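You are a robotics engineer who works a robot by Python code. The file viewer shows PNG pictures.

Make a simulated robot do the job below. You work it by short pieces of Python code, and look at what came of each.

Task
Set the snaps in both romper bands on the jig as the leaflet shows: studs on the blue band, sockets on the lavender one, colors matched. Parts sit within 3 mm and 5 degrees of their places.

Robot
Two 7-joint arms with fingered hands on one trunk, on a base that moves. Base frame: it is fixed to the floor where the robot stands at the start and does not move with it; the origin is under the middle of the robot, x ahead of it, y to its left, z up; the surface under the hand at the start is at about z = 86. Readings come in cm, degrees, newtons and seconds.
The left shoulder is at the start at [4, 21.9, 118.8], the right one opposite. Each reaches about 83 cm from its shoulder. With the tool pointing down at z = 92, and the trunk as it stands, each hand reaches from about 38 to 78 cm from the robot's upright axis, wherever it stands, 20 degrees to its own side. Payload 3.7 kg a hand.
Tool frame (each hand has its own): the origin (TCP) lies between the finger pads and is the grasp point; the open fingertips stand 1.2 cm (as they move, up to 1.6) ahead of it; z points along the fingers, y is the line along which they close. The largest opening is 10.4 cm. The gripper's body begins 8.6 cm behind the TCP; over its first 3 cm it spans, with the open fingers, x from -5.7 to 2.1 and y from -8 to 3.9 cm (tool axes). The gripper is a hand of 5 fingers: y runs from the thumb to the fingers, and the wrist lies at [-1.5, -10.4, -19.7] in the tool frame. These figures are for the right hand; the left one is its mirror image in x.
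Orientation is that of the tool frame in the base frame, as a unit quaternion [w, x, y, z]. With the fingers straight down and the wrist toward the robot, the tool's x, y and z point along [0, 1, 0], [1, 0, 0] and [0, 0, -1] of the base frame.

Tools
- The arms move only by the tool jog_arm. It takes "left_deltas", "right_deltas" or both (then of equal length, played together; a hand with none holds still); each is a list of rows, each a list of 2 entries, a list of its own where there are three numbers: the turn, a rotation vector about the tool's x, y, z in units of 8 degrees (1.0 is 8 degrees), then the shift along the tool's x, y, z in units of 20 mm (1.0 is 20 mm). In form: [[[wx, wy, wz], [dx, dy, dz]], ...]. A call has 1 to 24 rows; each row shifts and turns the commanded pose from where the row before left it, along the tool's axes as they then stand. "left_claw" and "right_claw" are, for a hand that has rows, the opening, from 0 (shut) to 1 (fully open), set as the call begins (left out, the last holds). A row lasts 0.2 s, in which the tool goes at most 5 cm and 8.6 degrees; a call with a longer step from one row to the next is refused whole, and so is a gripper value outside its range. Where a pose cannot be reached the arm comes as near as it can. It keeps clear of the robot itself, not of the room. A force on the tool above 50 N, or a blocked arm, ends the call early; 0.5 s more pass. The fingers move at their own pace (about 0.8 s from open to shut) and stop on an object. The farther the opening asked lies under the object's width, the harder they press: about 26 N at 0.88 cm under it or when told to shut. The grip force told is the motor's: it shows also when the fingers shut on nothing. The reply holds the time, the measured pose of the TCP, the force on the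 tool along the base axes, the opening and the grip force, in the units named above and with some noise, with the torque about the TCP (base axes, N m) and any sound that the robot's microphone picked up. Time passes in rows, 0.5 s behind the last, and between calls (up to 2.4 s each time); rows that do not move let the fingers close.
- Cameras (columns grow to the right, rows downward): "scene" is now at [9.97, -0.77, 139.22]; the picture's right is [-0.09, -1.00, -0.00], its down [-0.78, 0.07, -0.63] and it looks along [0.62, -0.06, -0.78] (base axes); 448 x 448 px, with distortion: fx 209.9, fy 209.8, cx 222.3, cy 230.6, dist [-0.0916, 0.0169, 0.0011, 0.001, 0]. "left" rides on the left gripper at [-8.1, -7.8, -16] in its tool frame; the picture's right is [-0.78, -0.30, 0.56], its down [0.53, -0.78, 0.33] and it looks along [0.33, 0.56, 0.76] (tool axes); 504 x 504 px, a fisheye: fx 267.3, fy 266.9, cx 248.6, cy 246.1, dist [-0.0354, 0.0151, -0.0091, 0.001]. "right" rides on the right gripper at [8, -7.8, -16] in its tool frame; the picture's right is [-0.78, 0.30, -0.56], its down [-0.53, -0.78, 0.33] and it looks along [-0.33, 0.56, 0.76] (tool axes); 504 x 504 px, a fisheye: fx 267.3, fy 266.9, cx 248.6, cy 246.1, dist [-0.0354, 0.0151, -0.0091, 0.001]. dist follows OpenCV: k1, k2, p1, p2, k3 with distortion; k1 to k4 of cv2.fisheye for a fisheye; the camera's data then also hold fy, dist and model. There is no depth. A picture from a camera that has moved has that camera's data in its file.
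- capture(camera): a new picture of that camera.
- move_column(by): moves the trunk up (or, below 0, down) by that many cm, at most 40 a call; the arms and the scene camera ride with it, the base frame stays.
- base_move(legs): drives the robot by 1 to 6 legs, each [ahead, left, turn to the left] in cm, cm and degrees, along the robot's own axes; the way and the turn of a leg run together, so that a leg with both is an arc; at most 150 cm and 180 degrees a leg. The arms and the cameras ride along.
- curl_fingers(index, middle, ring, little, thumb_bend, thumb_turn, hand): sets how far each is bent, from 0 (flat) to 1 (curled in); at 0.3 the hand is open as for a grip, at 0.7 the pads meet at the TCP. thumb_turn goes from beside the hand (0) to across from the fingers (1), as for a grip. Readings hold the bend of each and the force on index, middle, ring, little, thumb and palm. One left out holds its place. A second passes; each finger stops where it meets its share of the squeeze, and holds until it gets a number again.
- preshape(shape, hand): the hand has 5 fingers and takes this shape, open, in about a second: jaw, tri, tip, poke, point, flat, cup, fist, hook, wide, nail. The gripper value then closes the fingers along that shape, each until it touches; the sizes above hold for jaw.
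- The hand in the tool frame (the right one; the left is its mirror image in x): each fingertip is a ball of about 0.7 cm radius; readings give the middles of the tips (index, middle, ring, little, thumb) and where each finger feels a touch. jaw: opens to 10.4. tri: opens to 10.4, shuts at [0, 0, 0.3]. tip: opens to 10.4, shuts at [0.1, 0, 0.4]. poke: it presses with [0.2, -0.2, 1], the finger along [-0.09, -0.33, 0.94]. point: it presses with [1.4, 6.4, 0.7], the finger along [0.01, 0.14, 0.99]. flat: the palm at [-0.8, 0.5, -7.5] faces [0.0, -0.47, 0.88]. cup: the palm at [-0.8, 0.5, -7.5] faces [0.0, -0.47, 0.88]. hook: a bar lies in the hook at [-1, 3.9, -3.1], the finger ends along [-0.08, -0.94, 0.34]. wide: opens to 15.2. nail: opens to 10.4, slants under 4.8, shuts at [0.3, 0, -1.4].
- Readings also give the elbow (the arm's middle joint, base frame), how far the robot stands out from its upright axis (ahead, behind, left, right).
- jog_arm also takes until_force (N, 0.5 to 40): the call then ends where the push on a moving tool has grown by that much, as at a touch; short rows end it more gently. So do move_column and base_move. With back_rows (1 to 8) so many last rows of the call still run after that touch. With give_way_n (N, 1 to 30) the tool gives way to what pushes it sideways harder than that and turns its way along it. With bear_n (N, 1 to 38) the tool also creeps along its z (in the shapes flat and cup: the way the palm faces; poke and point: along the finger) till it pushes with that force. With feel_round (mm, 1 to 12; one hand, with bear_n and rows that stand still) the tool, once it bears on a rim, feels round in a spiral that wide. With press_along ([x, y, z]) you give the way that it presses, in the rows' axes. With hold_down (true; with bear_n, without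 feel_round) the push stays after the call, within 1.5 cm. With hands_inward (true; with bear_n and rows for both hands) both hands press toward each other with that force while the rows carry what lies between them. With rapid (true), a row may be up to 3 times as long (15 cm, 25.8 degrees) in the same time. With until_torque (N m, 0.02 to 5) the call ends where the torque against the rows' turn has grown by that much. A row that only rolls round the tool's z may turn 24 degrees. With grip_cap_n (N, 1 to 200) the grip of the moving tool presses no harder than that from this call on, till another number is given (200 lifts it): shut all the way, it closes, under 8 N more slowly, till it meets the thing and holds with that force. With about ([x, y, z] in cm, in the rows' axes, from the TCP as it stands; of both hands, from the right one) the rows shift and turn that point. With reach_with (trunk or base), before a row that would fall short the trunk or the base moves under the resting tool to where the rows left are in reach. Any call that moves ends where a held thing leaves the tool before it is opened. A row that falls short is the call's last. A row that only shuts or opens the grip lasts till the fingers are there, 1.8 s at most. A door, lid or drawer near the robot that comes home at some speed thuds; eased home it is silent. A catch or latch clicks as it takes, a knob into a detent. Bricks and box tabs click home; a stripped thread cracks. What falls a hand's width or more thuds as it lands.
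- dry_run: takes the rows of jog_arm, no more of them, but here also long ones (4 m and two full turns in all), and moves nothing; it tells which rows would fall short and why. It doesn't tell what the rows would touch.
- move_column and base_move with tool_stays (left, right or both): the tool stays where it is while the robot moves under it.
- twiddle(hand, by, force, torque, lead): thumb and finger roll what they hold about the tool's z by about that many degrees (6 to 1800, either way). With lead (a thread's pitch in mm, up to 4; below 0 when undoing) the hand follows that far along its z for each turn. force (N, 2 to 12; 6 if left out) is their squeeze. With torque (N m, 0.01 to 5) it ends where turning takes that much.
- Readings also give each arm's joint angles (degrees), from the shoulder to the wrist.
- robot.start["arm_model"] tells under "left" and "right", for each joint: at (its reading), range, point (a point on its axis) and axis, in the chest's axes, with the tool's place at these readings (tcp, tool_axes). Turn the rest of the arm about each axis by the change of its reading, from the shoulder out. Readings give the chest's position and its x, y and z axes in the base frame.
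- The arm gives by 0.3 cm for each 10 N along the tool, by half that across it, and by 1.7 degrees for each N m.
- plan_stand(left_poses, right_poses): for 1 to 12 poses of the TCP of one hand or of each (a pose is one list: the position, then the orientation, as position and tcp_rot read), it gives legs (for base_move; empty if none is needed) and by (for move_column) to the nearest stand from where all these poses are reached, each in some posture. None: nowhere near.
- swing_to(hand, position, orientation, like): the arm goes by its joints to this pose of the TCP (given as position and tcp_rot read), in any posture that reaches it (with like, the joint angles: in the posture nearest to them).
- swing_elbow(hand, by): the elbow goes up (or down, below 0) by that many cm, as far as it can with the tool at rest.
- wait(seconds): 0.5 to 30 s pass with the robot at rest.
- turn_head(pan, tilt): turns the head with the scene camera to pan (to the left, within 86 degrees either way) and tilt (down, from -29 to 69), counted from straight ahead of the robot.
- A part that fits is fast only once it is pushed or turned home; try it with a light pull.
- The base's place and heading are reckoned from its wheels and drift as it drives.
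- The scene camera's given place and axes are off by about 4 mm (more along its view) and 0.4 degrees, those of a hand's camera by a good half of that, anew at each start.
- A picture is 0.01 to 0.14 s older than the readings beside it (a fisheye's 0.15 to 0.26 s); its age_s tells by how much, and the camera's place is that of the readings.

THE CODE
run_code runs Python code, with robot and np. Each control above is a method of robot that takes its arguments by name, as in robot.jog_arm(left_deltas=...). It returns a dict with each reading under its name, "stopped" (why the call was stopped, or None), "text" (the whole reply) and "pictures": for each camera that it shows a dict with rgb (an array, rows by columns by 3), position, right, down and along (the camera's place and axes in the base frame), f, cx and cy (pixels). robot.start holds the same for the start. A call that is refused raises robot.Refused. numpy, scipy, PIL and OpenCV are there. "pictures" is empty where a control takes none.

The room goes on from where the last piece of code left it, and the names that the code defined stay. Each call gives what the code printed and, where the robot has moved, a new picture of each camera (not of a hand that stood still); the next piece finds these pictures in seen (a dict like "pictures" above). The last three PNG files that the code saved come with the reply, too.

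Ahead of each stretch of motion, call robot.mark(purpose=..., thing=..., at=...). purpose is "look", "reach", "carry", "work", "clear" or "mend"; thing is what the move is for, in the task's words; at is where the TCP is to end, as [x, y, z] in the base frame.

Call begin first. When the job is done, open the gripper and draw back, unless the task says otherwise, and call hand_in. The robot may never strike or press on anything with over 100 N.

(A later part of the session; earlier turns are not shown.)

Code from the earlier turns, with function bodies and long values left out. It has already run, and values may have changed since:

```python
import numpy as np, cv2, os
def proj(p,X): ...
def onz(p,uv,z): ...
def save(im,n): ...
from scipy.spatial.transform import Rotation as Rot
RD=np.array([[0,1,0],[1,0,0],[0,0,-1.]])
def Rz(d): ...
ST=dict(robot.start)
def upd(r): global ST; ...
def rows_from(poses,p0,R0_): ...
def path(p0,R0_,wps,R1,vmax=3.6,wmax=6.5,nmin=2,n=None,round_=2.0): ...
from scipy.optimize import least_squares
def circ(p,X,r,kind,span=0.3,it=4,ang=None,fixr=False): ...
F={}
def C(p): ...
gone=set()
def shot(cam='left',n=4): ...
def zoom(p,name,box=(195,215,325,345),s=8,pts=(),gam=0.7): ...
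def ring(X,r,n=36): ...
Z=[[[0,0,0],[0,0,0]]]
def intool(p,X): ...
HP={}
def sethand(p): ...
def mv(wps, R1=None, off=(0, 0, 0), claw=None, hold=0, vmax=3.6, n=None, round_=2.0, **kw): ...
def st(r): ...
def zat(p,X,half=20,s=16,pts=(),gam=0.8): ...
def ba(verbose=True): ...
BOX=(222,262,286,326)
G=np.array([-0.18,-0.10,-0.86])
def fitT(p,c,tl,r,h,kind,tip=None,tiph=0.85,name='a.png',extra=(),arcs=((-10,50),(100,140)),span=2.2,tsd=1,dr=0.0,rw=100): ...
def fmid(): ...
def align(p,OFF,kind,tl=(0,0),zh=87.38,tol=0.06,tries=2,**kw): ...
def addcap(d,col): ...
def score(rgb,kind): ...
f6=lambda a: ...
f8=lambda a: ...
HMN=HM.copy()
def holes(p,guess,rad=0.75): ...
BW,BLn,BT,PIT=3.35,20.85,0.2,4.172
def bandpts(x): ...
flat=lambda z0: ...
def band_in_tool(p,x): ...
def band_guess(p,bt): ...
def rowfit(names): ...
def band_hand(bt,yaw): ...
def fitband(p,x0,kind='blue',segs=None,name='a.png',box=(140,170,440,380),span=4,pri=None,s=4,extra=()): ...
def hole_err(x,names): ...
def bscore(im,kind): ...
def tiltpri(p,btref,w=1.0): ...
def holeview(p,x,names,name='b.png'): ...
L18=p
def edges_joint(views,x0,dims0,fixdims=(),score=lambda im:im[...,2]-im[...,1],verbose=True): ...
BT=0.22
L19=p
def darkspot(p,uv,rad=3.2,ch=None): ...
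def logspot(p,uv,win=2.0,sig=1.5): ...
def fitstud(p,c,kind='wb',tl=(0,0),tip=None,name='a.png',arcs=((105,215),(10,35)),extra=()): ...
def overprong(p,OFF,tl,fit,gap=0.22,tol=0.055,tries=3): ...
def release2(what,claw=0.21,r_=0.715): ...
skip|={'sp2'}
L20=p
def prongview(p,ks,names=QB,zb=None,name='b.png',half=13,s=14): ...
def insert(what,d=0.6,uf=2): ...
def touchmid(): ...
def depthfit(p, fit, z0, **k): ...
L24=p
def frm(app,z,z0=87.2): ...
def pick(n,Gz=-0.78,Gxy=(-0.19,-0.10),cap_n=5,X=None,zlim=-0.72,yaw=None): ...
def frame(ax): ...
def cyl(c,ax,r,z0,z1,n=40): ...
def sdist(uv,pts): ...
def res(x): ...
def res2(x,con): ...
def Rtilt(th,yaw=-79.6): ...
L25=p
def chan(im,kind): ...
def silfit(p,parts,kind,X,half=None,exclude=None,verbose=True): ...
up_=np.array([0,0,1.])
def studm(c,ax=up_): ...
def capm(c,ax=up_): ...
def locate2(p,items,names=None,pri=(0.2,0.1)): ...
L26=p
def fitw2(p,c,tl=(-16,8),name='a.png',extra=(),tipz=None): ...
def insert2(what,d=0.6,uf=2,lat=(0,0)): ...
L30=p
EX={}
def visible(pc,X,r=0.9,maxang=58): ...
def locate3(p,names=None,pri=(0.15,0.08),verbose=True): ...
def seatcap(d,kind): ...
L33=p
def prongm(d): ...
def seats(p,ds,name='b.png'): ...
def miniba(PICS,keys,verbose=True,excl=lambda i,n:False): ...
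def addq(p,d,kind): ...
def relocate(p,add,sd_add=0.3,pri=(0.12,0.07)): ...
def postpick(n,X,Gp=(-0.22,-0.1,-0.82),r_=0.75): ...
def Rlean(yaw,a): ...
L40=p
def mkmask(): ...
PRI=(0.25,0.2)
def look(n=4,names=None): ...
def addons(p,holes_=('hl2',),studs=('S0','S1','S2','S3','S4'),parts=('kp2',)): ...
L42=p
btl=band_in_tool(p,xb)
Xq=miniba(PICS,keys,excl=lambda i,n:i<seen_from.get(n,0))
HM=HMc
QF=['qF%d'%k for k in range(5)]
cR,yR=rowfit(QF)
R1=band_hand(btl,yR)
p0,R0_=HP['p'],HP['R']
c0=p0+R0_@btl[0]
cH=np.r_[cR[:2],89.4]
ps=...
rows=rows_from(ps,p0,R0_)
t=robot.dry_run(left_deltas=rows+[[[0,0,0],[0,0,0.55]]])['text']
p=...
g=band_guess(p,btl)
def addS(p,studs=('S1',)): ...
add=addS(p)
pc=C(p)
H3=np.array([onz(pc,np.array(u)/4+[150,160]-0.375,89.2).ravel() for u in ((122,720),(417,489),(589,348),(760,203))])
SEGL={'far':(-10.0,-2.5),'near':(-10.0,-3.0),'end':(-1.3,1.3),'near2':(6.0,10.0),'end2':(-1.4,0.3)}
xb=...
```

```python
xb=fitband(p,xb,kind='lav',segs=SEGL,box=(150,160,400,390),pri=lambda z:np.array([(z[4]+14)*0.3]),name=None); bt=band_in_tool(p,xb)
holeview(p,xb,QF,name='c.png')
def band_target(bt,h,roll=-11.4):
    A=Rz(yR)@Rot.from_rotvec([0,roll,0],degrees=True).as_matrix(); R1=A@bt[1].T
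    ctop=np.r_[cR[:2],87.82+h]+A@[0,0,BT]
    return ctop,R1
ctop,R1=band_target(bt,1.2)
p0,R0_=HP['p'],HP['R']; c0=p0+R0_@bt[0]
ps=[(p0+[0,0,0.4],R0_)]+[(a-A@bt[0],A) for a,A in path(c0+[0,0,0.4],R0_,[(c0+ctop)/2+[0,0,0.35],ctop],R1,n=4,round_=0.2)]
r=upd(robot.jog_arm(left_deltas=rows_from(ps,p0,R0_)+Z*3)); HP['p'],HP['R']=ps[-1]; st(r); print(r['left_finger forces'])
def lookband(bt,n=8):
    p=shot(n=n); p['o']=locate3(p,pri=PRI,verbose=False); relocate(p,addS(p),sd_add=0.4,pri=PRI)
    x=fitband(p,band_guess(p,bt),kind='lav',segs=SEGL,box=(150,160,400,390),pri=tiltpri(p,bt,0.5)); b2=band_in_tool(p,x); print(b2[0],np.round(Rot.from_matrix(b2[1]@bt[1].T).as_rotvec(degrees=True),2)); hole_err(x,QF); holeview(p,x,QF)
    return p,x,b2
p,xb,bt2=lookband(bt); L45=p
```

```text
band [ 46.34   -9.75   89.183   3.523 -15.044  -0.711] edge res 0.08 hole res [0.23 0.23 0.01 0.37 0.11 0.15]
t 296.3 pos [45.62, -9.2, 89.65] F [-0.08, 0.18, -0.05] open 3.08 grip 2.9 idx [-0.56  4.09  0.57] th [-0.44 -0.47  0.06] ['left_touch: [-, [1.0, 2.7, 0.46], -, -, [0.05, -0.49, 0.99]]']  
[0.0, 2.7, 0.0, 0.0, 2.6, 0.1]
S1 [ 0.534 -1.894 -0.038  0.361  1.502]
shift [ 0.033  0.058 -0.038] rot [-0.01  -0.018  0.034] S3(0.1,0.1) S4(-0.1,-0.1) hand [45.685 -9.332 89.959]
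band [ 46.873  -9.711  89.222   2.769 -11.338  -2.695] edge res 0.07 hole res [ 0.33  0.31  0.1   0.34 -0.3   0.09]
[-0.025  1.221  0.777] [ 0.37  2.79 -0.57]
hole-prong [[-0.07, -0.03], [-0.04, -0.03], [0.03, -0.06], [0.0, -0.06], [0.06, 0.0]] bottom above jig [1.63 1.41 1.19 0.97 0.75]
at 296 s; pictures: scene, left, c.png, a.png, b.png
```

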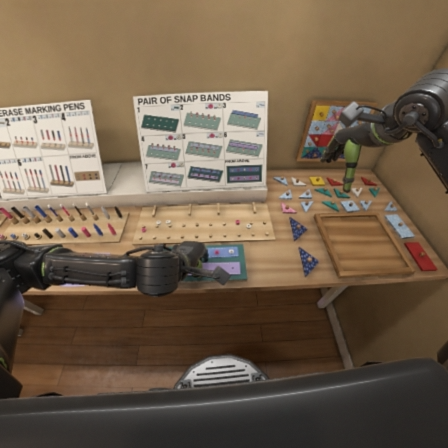

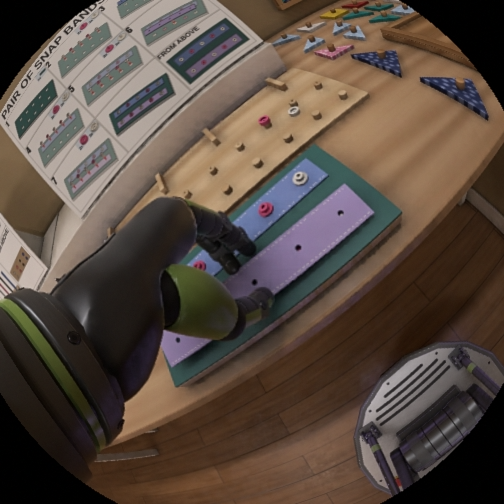

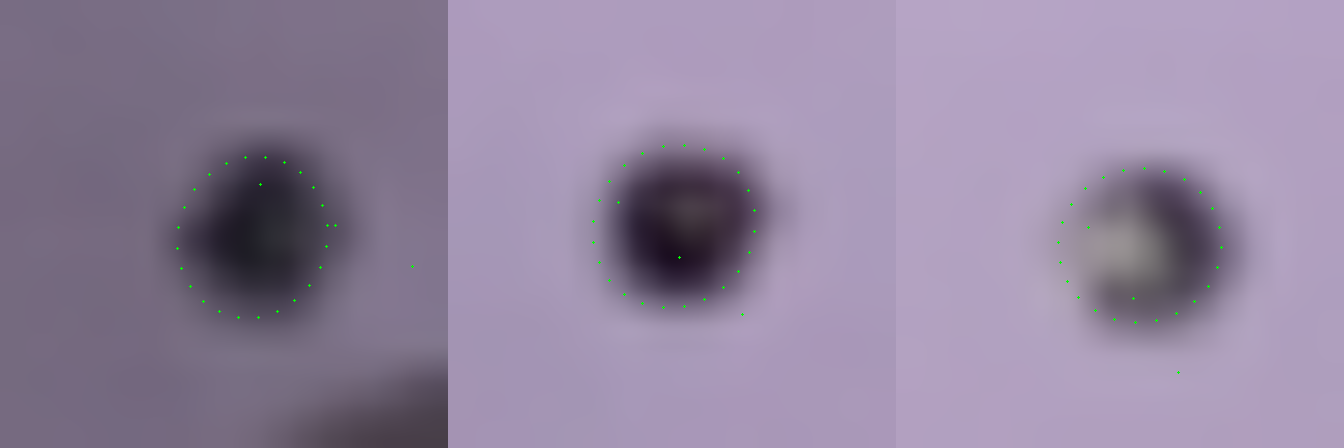

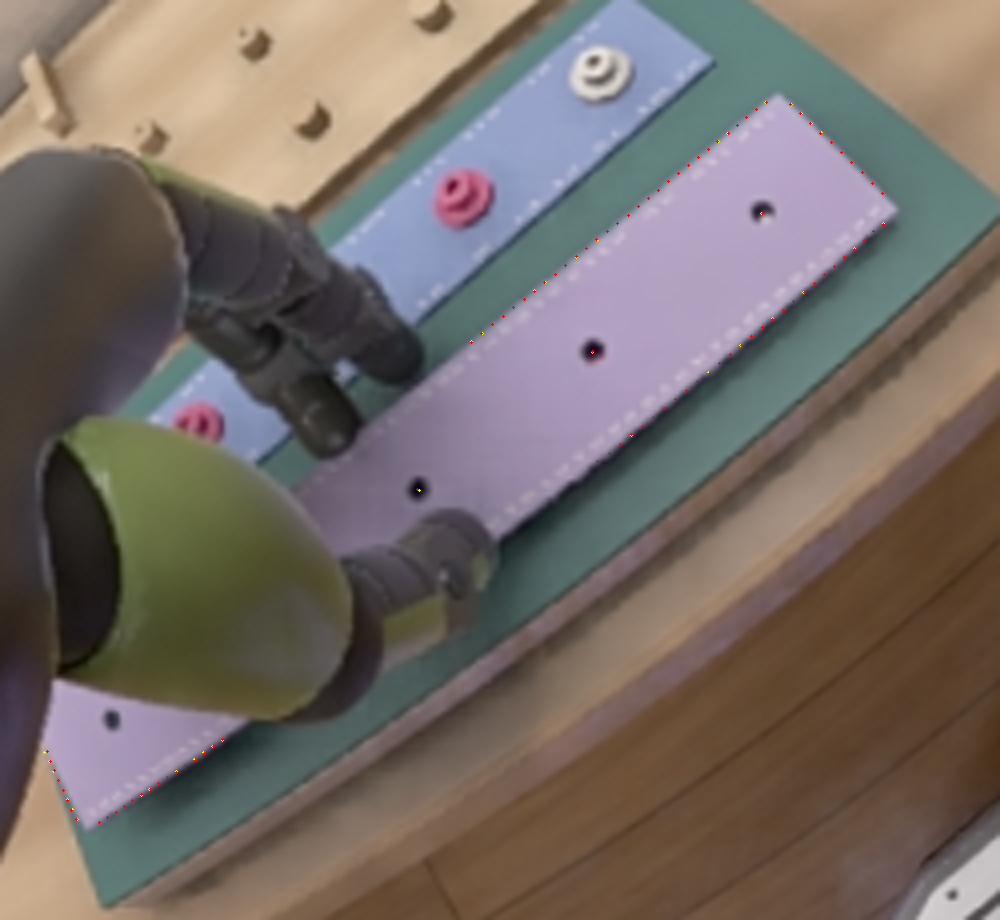

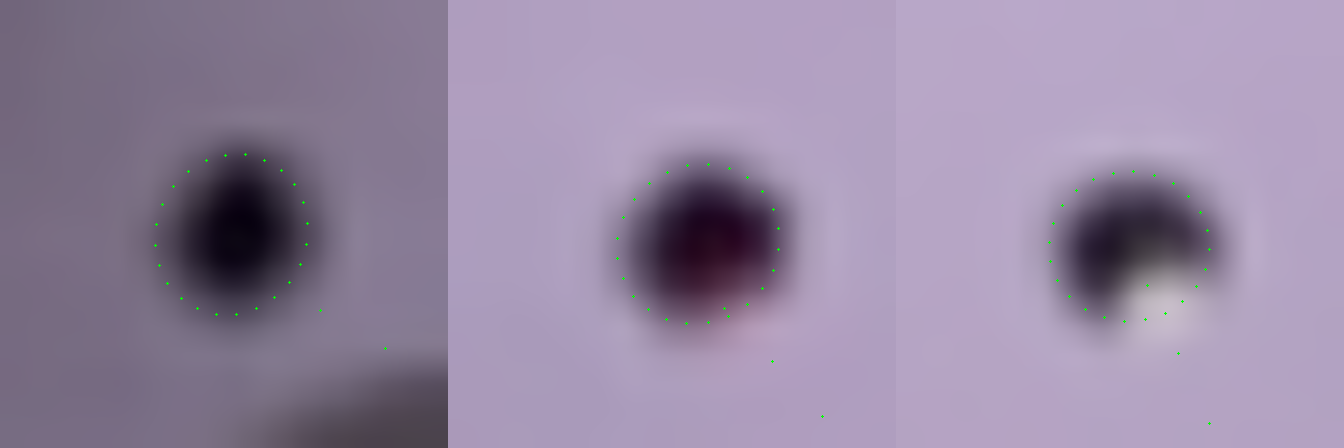

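```python
R=HP['R']; rows=[[[0,0,0],[float(v) for v in R.T@np.array(d)/2]] for d in ([0,0.035,-0.2],[0,0,-0.2],[0,0,-0.18],[0,0,-0.15],[0,0,-0.12])]
r=upd(robot.jog_arm(left_deltas=rows+Z*3,until_force=1.5)); st(r); print(r['left_finger forces'])
bt3=(bt2[0],(Rot.from_matrix(bt[1])).as_matrix())
p,xb,bt3=lookband(bt3); L46=p
c_,A_=bandpts(xb); save(np.hstack([zat(p,c_+A_@[0,k*PIT,0],10,20,pts=[F[QF[2-k]][0]+np.outer([0,0.4,0.78],[0,0,1]),c_+ring([0,k*PIT,0],0.22,24)@A_.T],gam=0.7) for k in (2,0,-1,-2)]),'b.png')
```

```text
t 298.1 pos [45.55, -9.14, 88.9] F [0.1, 0.28, 0.51] open 3.08 grip 2.8 idx [-0.56  4.09  0.57] th [-0.44 -0.47  0.06] ['left_touch: [-, [0.98, 2.65, 0.43], -, -, [-0.02, -0.52, 1.05]]']  
[0.0, 2.6, 0.1, 0.0, 2.9, 0.0]
S1 [ 0.62  -0.974 -0.036  0.363  0.649]
shift [-0.056  0.066 -0.043] rot [-0.052 -0.026 -0.02 ] S3(-0.1,0.4) S4(0.1,-0.3) S1(0.1,-0.2) hand [45.609 -9.21  89.179]
band [ 46.811  -9.577  88.45   -0.494 -11.322  -2.823] edge res 0.06 hole res [ 0.13  0.32  0.06 -0.07 -0.14  0.46]
[-0.014  1.231  0.771] [-0.15 -0.39  0.01]
hole-prong [[-0.07, 0.1], [-0.07, 0.1], [-0.04, 0.06], [-0.1, 0.06], [-0.07, 0.12]] bottom above jig [0.38 0.4  0.41 0.43 0.45]
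at 298 s; pictures: scene, left, a.png, b.png
```

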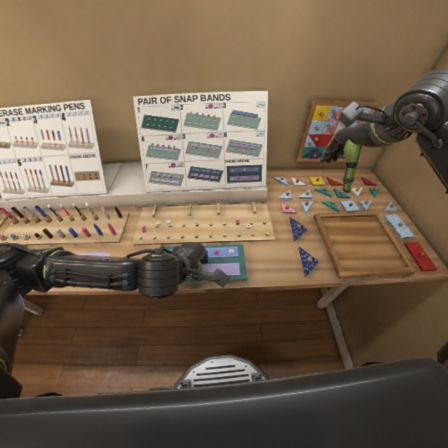

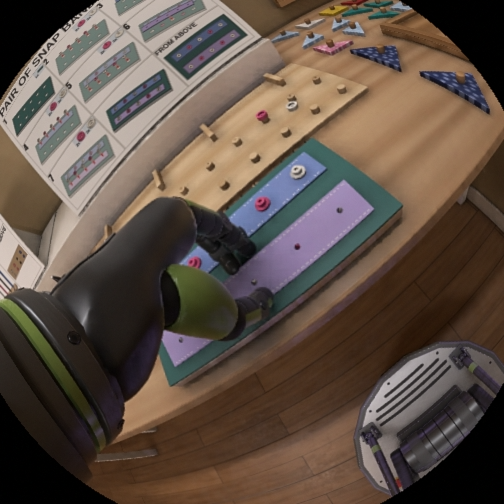

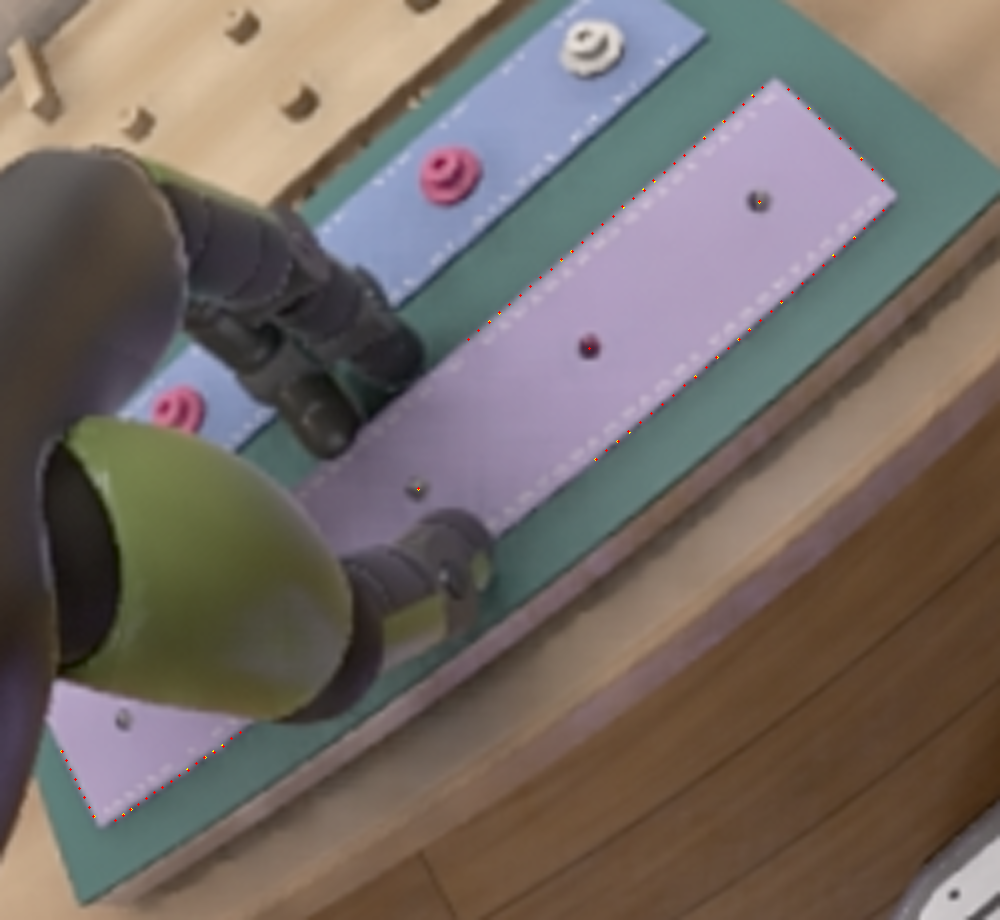

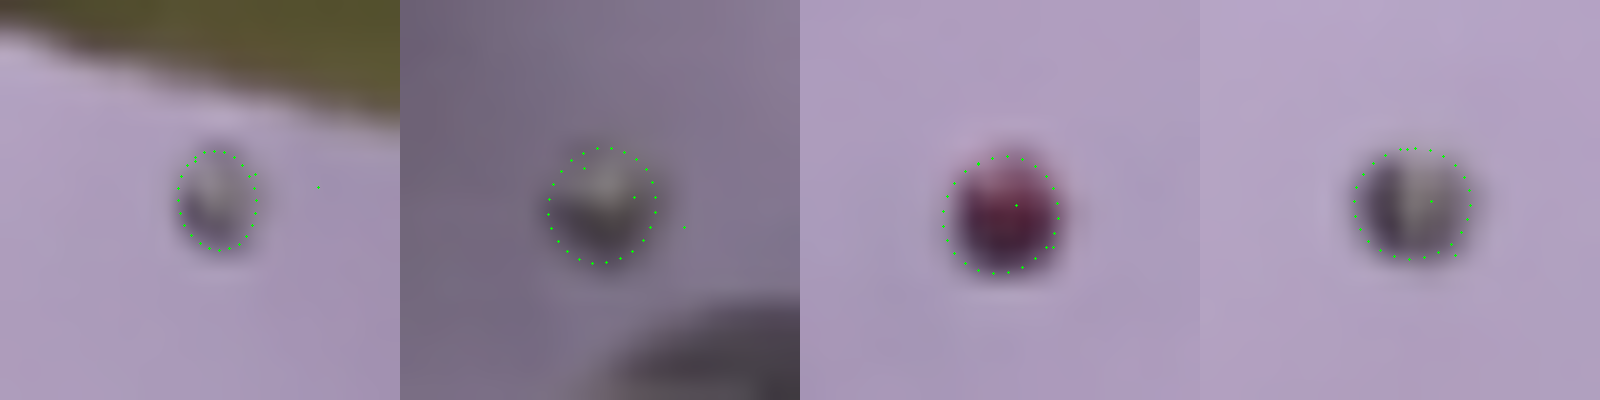

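```python
robot.mark(purpose='clear',thing='lavender band',at=[float(v) for v in HP['p']+[0,0,3]])
r=upd(robot.curl_fingers(index=0.42,middle=0.43,thumb_bend=0.63,hand='left')); st(r); print(r['left_fingertips'],r['left_bend'],r['left_finger forces'])
p=shot(n=8); L47=p; p['o']=locate3(p,pri=PRI,verbose=False); relocate(p,addS(p),sd_add=0.4,pri=PRI)
xb=fitband(p,np.r_[cR[:2],88.1,0,0,yR],kind='lav',segs=SEGL,box=(150,160,400,390)); hole_err(xb,QF)
```

```text
t 299.4 pos [45.66, -9.25, 88.92] F [0.17, -0.16, 0.73] open 4.41 grip 1.3 idx [-0.63  4.27  0.43] th [-0.56 -1.62  0.31] ['left_touch: [-, -, -, -, [0.04, -1.73, 1.14]]']  
[[-0.63, 4.27, 0.43], [1.11, 4.29, 0.23], [2.48, -0.99, -6.34], [3.59, -0.95, -6.76], [-0.56, -1.62, 0.31]] [0.42, 0.43, 1.0, 1.0, 0.52, 0.98] [0.0, 0.0, 0.1, 0.1, 2.6, 0.0]
S1 [ 0.294 -0.207 -0.04   0.372  0.224]
shift [-0.006  0.012 -0.16 ] rot [-0.032 -0.002  0.051] S3(-0.1,0.2) S4(0.0,-0.2) S1(0.1,-0.0) hand [45.676 -9.233 89.161]
band [46.915 -9.65  88.084 -0.075  0.593 -2.339] edge res 0.07 hole res [ 1.19  0.61  0.46  0.23 -0.01  1.07]
hole-prong [[-0.08, 0.04], [-0.04, 0.03], [0.02, -0.01], [0.0, -0.01], [0.07, 0.04]] bottom above jig [0.03 0.04 0.04 0.05 0.06]
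at 299 s; pictures: scene, left, a.png
```

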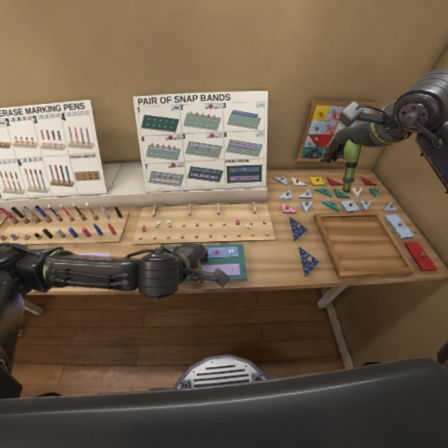

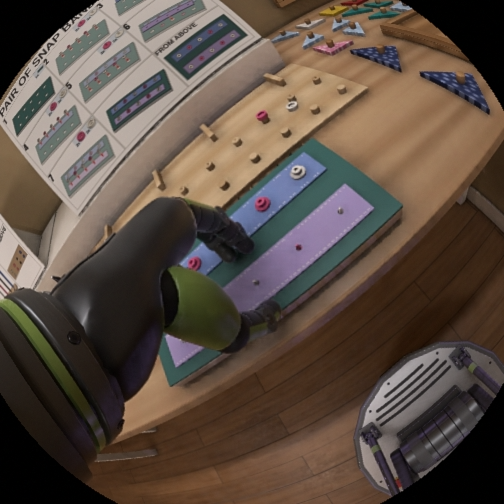

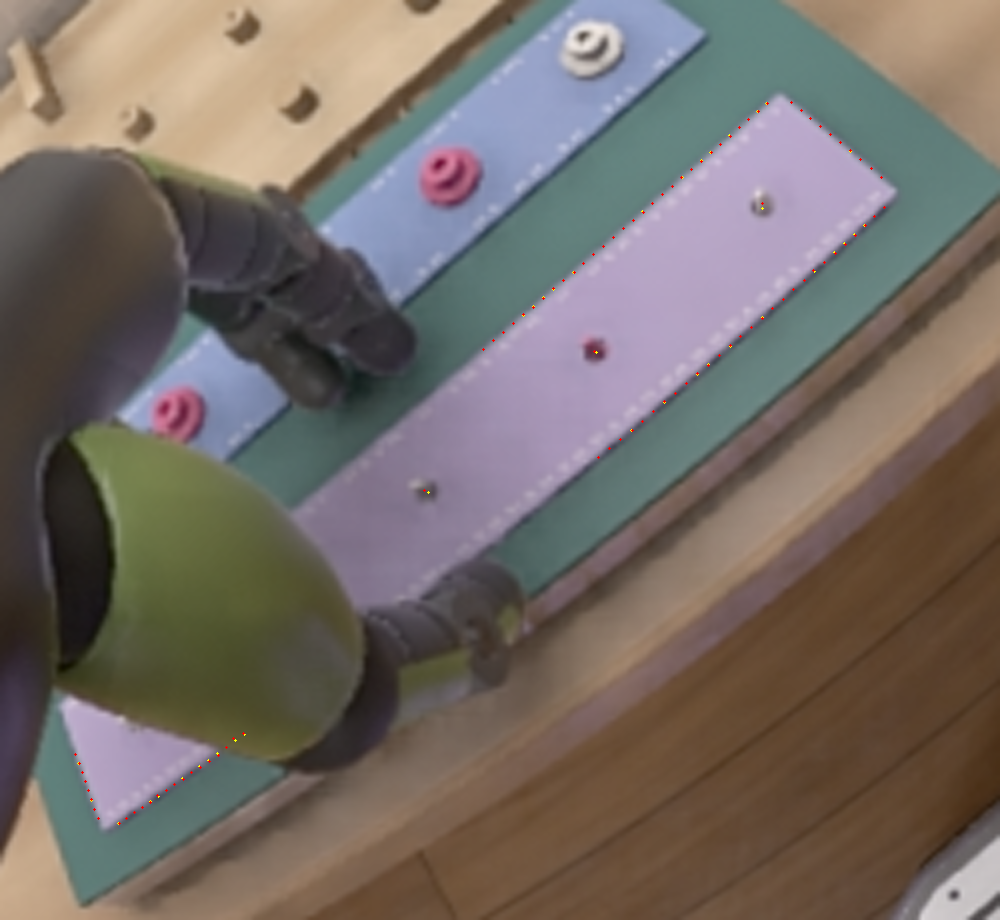

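```python
X=F['kw2'][0]; R1=Rz(-40)@RD
robot.mark(purpose='reach',thing='white socket',at=[float(v) for v in X-R1@G])
p0,R0_=HP['p'],HP['R']; hov=np.array([X[0]-3.5,X[1]-0.5,92.3])
ps=[(p0+[0,0,0.5],R0_),(p0+[0,0,1.4],R0_)]+path(p0+[0,0,1.4],R0_,[[p0[0]+1,p0[1],92.5],hov],R1,round_=2.0)
rows=rows_from(ps,p0,R0_); t=robot.dry_run(left_deltas=rows)['text']; print(len(rows),t)
if 'every row is in reach' in t:
    r=upd(robot.jog_arm(left_deltas=rows)); HP['p'],HP['R']=ps[-1]; st(r)
    r=upd(robot.preshape(shape='nail',hand='left')); st(r); print(r['left_fingertips'],r['left_shape'])
    HM=HMN.copy().astype(np.uint8); cv2.fillPoly(HM,[np.array([(185,192),(222,205),(252,226),(250,248),(232,258),(205,250)],np.int32),np.array([(200,300),(250,330),(300,355),(300,392),(240,392),(190,360)],np.int32)],1); HM=HM>0
    p=look(8); L48=p
    ims=[zat(q,F[n][0],half=14,s=10,gam=0.8) for q,n in ((L25,'kp2'),(L25,'kw3'),(L25,'kw2'),(L25,'kw1'),(L24,'kw3'),(L24,'kp2'),(L33,'kw2'),(L42,'kp2'))]
    save(np.vstack([np.hstack(ims[:4]),np.hstack(ims[4:])]),'a.png')
```

```text
11 every row is in reach
left fingertips at the last pose, as now bent (base frame): [[65.8, -2.3, 91.5], [66.9, -1.0, 91.6], [63.7, 3.5, 98.2], [64.5, 4.3, 98.6], [61.2, 1.5, 91.6]]
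t 302.1 pos [62.99, 1.03, 91.96] F [0.4, 0.0, 0.0] open 4.55 grip 0.2 idx [-0.63  4.27  0.43] th [-0.32 -1.7   0.25] []  
t 303.0 pos [63.0, 1.02, 91.93] F [0.2, 0.1, 0.4] open 10.37 grip 0.2 idx [-0.1   5.83  0.21] th [-0.01 -6.01  0.27] []  
[[-0.1, 5.83, 0.21], [0.94, -0.33, -4.6], [2.5, -0.8, -5.58], [3.63, -0.9, -6.17], [-0.01, -6.01, 0.27]] nail
shift [ 0.035  0.032 -0.076] rot [0.017 0.01  0.089] S0(0.1,0.0) S1(-0.1,-0.0) S2(-0.0,-0.0) S3(0.0,0.2) S4(-0.1,-0.1)
hand [62.97   0.894 92.148] tilt [ -0.38  -0.   -40.21]
at 303 s; pictures: scene, left, a.png
```

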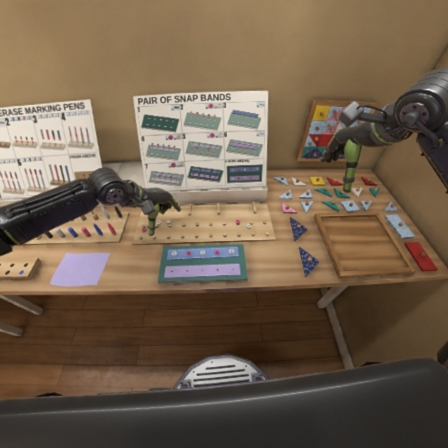

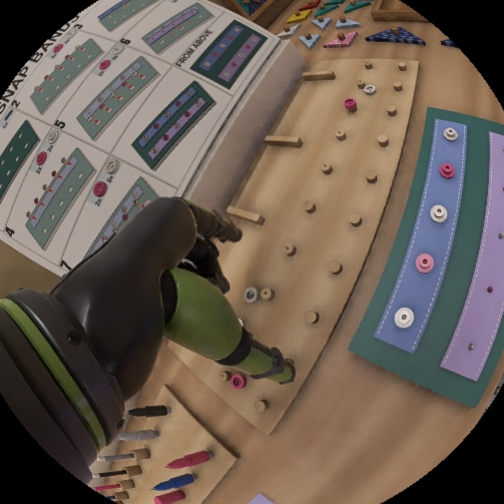

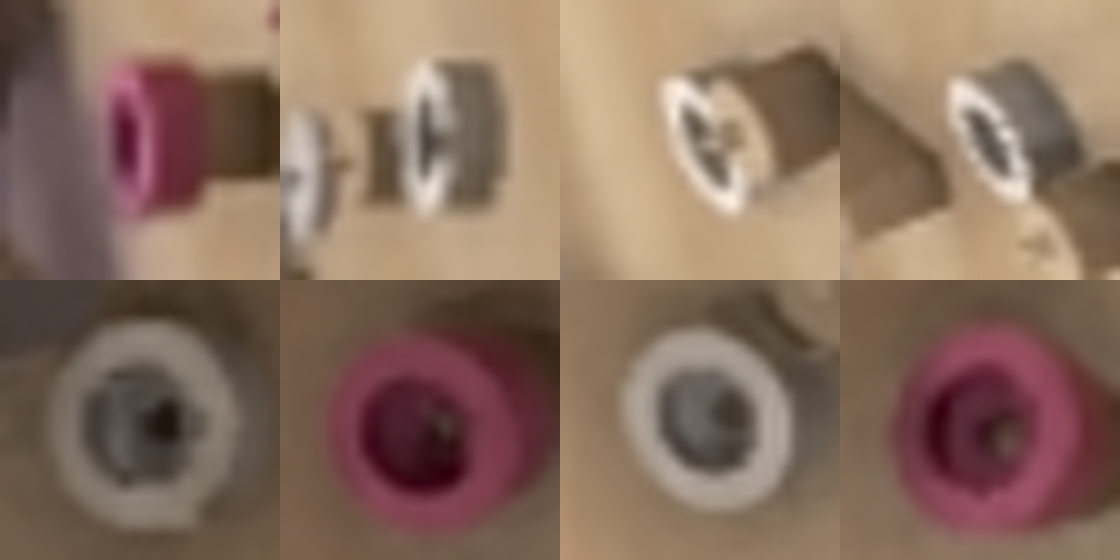

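```python
def fitsock(views,c0,kind,zb):
    Ds=[]
    for q in views:
        pc=C(q); u=np.round(proj(pc,c0)[0]).astype(int); hh=17
        gy,gx=np.mgrid[u[1]-hh:u[1]+hh,u[0]-hh:u[0]+hh]; gy=gy.clip(0,503); w=chan(q['f32'],kind)[gy,gx].ravel(); pts=np.c_[gx.ravel(),gy.ravel()]
        d=sdist(proj(pc,cyl(np.r_[c0[:2],zb],up_,0.73,0,0.6)),pts); lo,hi=np.median(w[(d>1.5)&(d<4)]),np.median(w[d<-0.5]); m=(d<4)&(d>-3)
        Ds.append((pc,pts[m],((w-lo)/(hi-lo))[m]))
    def rs(x):
        o=[]
        for i,(pc,pts,w) in enumerate(Ds):
            sh=x[5+2*i:7+2*i]; d=sdist(proj(pc,cyl(np.r_[x[:2],x[2]],up_,x[3],0,x[4]))+sh,pts); o+=[1/(1+np.exp(d/0.5))-w,sh*2]
        return np.concatenate(o+[[(x[2]-zb)*10]])
    f=least_squares(rs,np.r_[c0[:2],zb,0.73,0.6,np.zeros(2*len(Ds))],loss='soft_l1',f_scale=0.2,x_scale=0.1); print(f.x[:5],np.round(f.x[5:],1)); return f.x[:5]
a=fitsock([L25,L24,L42,L40,L30,L48],F['kw3'][0],'w',87.09)
b=fitsock([L25,L24,L42,L40,L30,L48],F['kp2'][0],'pink',87.84)
c=fitsock([L33,L48,L19,L20],F['kw2'][0],'w',87.09)
d=fitsock([L25,L33,L19,L20],F['kw1'][0],'w',87.09)
e=fitsock([L19,L20,L18,L48],F['kp1'][0],'pink',87.09)
SK={'kw3':a,'kp2':b,'kw2':c,'kw1':d,'kp1':e}
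```

```text
[ 62.133 -25.092  87.268   0.711   0.289] [-0.4 -0.1  0.2  0.1 -0.   0.   0.  -0.  -0.2 -0.1 -0.1  0.1]
[ 63.737 -21.67   87.71    0.701   0.565] [-0.  -0.2  0.1  0.1  0.4  0.   0.1 -0.  -0.5  0.3 -0.1  0.2]
[66.471  1.343 87.082  0.717  0.467] [-0.1  0.2  0.  -0.1  0.5 -0.2 -0.   0. ]
[66.53   4.549 87.098  0.71   0.392] [ 0.  -0.  -0.1  0.3 -0.  -0.   0.  -0. ]
[63.805  9.203 87.007  0.725  0.526] [ 0.  -0.   0.   0.1 -0.   0.   0.1 -0.2]
at 303 s; pictures: none, as the robot has not moved
```

```python
KP_={'kw2':np.array([66.48,1.34,87.365]),'kw1':np.array([66.52,4.55,87.365]),'kw3':np.array([62.13,-25.09,87.365]),'kp1':np.array([63.79,9.2,87.365]),'kp2':np.array([63.74,-21.67,88.08])}
GK=np.array([-0.25,-0.1,-0.68])
def sockm(c,ax=up_): return [cyl(c,ax,0.715,-0.275,0.275)]
def sockpts(c,ax=up_): return sockm(c,ax)+[cyl(c,ax,0.43,0.275,0.275,24)]
X=KP_['kw2']
r=mv([X+[-0.3,0,4.6],X+[0,0,1.6]],Rz(-40)@RD,GK,claw=0.215,n=7,round_=1.5,hold=2)
HM=HMN.copy(); p=look(6); L49=p; print('part in tool',intool(p,X))
save(zat(p,X,half=32,s=12,pts=sockpts(X)),'a.png')
```

```text
t 305.2 pos [66.67, 1.57, 87.98] F [0.03, 0.0, 0.24] open 2.11 grip 0.0 idx [-0.36  1.53 -1.49] th [-0.31 -1.81 -1.69] []  
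shift [ 0.023  0.057 -0.067] rot [0.075 0.054 0.068] kp1(-0.0,0.0) S0(-0.0,-0.1) S1(0.0,0.0)
hand [66.623  1.518 88.303] tilt [  0.16  -0.14 -39.72]
part in tool [-0.232  0.002  0.937]
at 305 s; pictures: scene, left, a.png
```

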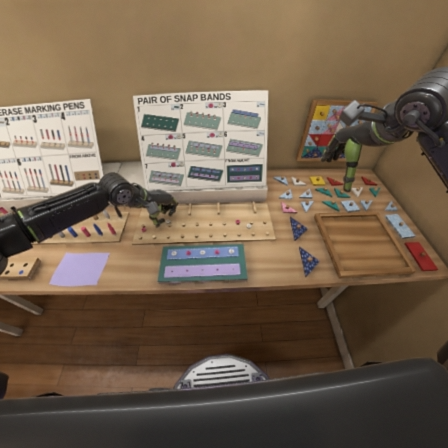

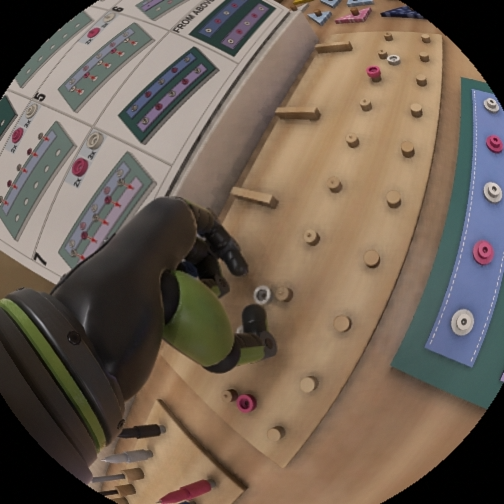

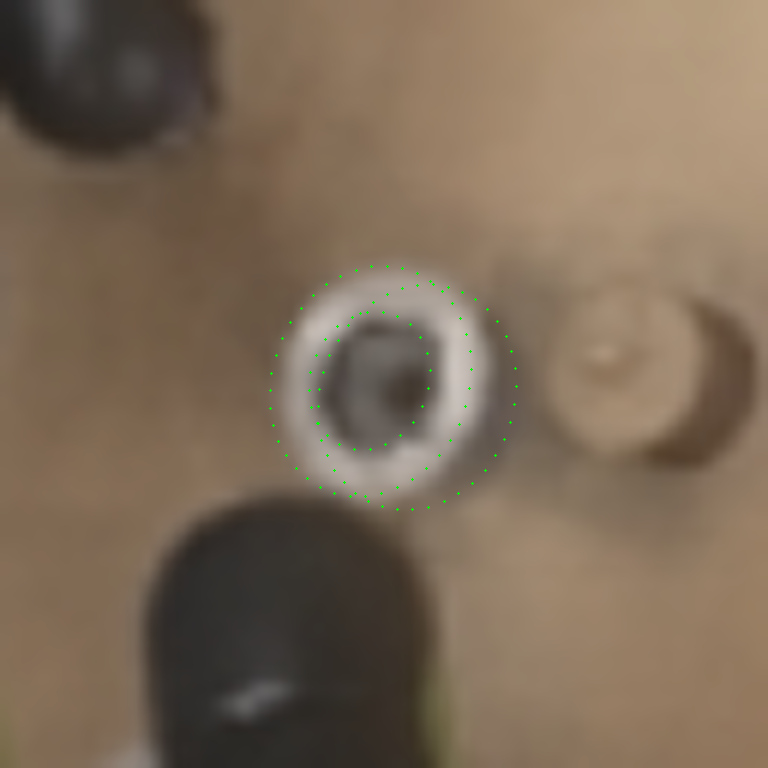

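```python
def hv(q,n,h,half=10,s=18):
    c=np.r_[KP_[n][:2],(87.09 if n!='kp2' else 87.84)]
    return zat(q,c+[0,0,0.27],half=half,s=s,pts=[cyl(c,up_,0.715,0,h,24),cyl(c,up_,0.43,h,h,16)])
save(np.vstack([np.hstack([hv(q,n,h) for q,n in ((L25,'kw3'),(L26,'kw3'),(L25,'kw1'),(L25,'kp2'))]) for h in (0.45,0.6)]),'a.png')
```

```text
at 305 s; pictures: a.png
```

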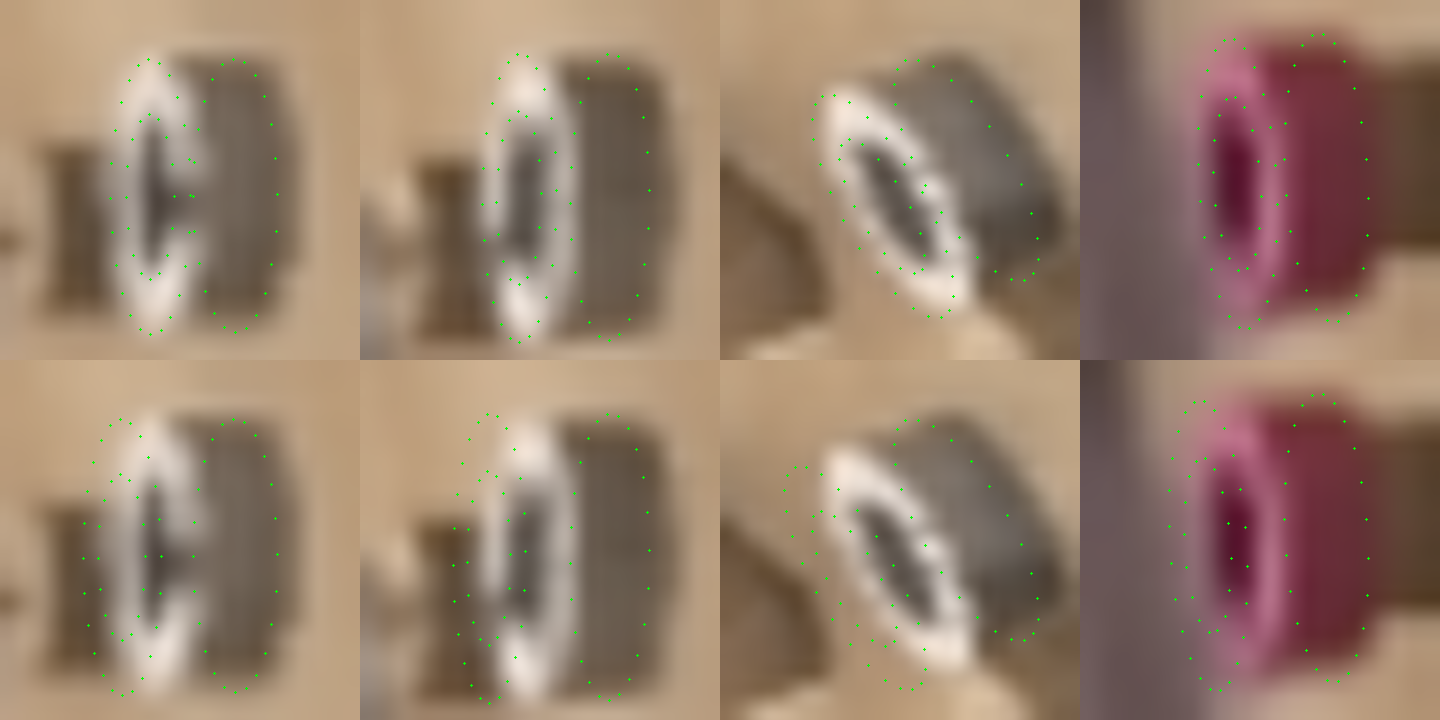

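```python
for n in KP_: KP_[n][2]=87.26
KP_['kp2'][2]=88.02
def sockpick(n,Gp=GK,yaw=None,R1=None):
    X=KP_[n]; mv([X+[0,0,0.6],X],R1 if yaw is None else Rz(yaw)@RD,Gp,n=4,round_=0.3,hold=3,until_force=2)
    p=look(6); e=intool(p,X); print('before closing',e); zoom(p,'b.png',box=BOX,s=10,gam=0.6,pts=sockpts(X))
    if abs(e[2]-Gp[2])>0.13 or abs(e[0]-Gp[0])>0.16 or abs(e[1]-Gp[1])>0.25:
        print('NOT CLOSED'); return p,False
    r=upd(robot.jog_arm(left_deltas=Z*5,left_claw=0.0,grip_cap_n=5)); st(r)
    if r['left_finger_force']<3.7:
        r=upd(robot.jog_arm(left_deltas=Z*3)); st(r)
    gone.add(n); p=look(6); print('part was at',intool(p,X)); zoom(p,'c.png',box=BOX,s=10,gam=0.6,pts=sockpts(X))
    return p,(r['left_finger_force']>3.5 and 0.6<r['left_opening']<1.6)
p,ok=sockpick('kw2'); print(ok); L50=p
```

```text
t 306.8 pos [66.73, 1.43, 86.17] F [0.08, 0.03, -0.06] open 2.29 grip 0.0 idx [-0.25  1.87 -1.46] th [-0.19 -1.88 -1.49] []  
shift [-0.066  0.112  0.002] rot [-0.011  0.008  0.017] kp1(0.0,0.0) S0(-0.0,-0.0)
hand [66.708  1.47  86.601] tilt [  0.2   -0.05 -39.68]
before closing [-0.243 -0.093 -0.66 ]
t 308.9 pos [66.69, 1.3, 86.42] F [-0.09, 0.19, 1.34] open 0.75 grip 4.7 idx [-0.25  1.05 -1.24] th [-0.35 -1.41 -1.49] ['left_touch: [[-0.22, 0.47, -0.83], -, -, -, [-0.13, -0.84, -0.78]]']  
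shift [-0.062  0.01  -0.01 ] rot [-0.017  0.003 -0.016] kp1(-0.0,-0.0) S0(0.0,0.0)
hand [66.73   1.444 86.715] tilt [  0.26  -0.07 -39.71]
part was at [-0.238 -0.126 -0.546]
True
at 309 s; pictures: scene, left, b.png, c.png
```

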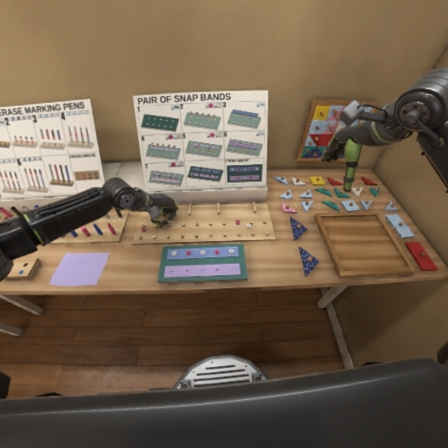

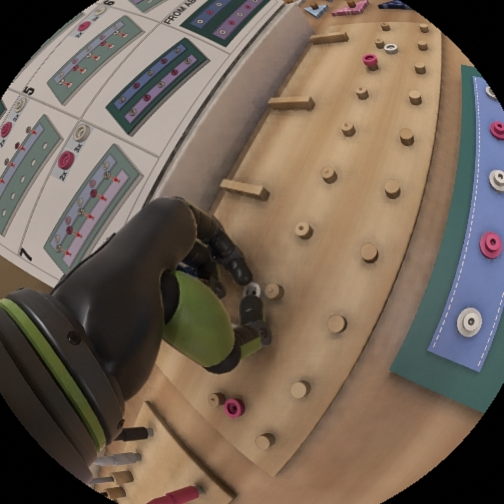

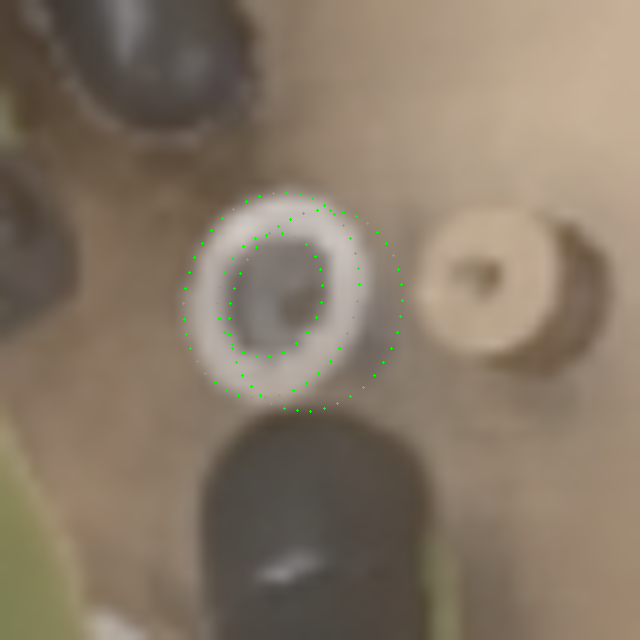

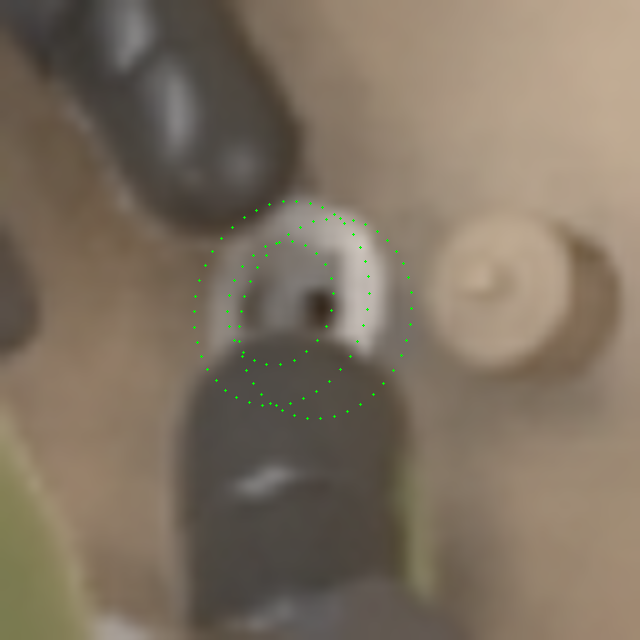

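```python
T=F['qF0'][0].copy(); OFF=np.array([-0.3,-0.18,-0.58])
robot.mark(purpose='carry',thing='white socket',at=[float(v) for v in T+[0,0,0.5]-(Rz(-65)@RD)@OFF])
r=mv([HP['p']+[0,0,0.7]],None,n=3,hold=2)
p=look(8); L51=p; zoom(p,'a.png',box=BOX,s=14,gam=0.6,pts=sockpts(HP['p']+HP['R']@OFF))
```

```text
t 310.0 pos [66.72, 1.5, 87.01] F [0.23, 0.29, 0.11] open 0.75 grip 5.5 idx [-0.25  1.05 -1.24] th [-0.35 -1.41 -1.49] ['left_touch: [[-0.25, 0.44, -0.81], -, -, -, [-0.04, -0.75, -0.82]]']  
shift [-0.078 -0.098 -0.052] rot [-0.03   0.03  -0.126] kp1(-0.0,-0.0) S0(0.1,-0.0) S1(-0.0,0.1)
hand [66.711  1.477 87.262] tilt [  0.21  -0.08 -39.68]
at 310 s; pictures: scene, left, a.png
```

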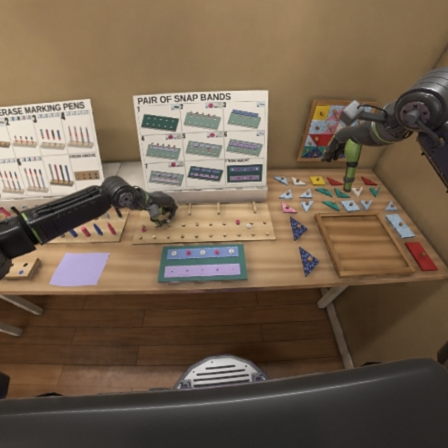

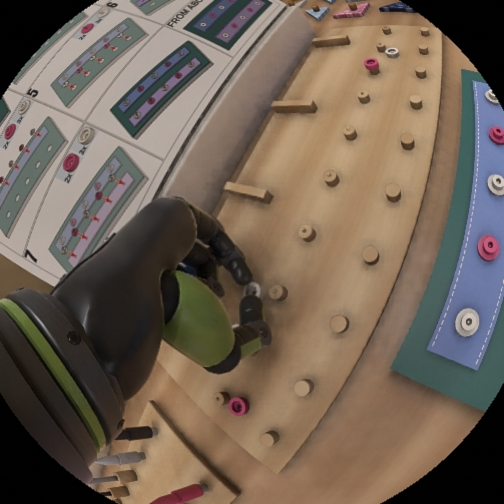

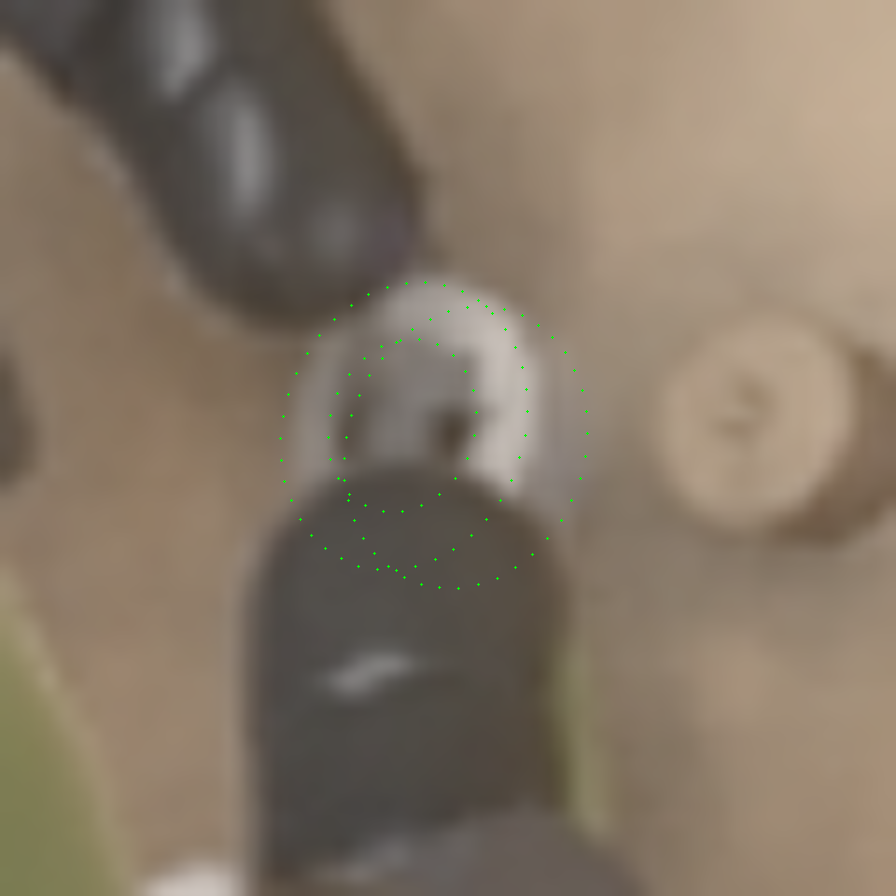

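```python
OFF=np.array([-0.32,-0.17,-0.56]); PRI=(0.18,0.1)
def carry2(OFF,T,zmid,yaw=-65,zc=90.6,lift=(0.3,0.9,1.6),vmax=3.0,R1=None):
    s=HP['p']+HP['R']@OFF; R1=Rz(yaw)@RD if R1 is None else R1; p0,R0_=HP['p'],HP['R']
    ps=[(p0+[0,0,d],R0_) for d in lift]+[(a-A@OFF,A) for a,A in path(s+[0,0,lift[-1]],R0_,[[s[0],s[1],max(zc,s[2]+lift[-1]+0.8)],[T[0],T[1],zc],[T[0],T[1],zmid]],R1,vmax=vmax,round_=1.2)]
    r=upd(robot.jog_arm(left_deltas=rows_from(ps,p0,R0_)+Z*3)); HP['p'],HP['R']=ps[-1]; st(r)
    p=look(8); print('tip in tool',intool(p,T+[0,0,0.78])); return p
p=carry2(OFF,T,89.55,lift=(0.4,1.1)); L52=p
zoom(p,'a.png',box=BOX,s=14,gam=0.6,pts=sockpts(HP['p']+HP['R']@OFF)+[T+np.outer([0.25,0.5,0.78],[0,0,1])])
```

```text
t 313.1 pos [47.87, -1.37, 88.71] F [0.18, 0.07, -0.41] open 0.74 grip 5.4 idx [-0.25  1.05 -1.24] th [-0.35 -1.41 -1.49] ['left_touch: [[-0.05, 0.5, -0.63], -, -, -, [-0.18, -0.92, -0.89]]']  
shift [0.169 0.03  0.084] rot [-0.009 -0.025 -0.003] S3(0.1,0.1) S4(-0.1,-0.1)
hand [47.834 -1.376 89.089] tilt [  0.09  -0.1  -65.23]
tip in tool [-0.444 -0.233  0.488]
at 313 s; pictures: scene, left, a.png
```

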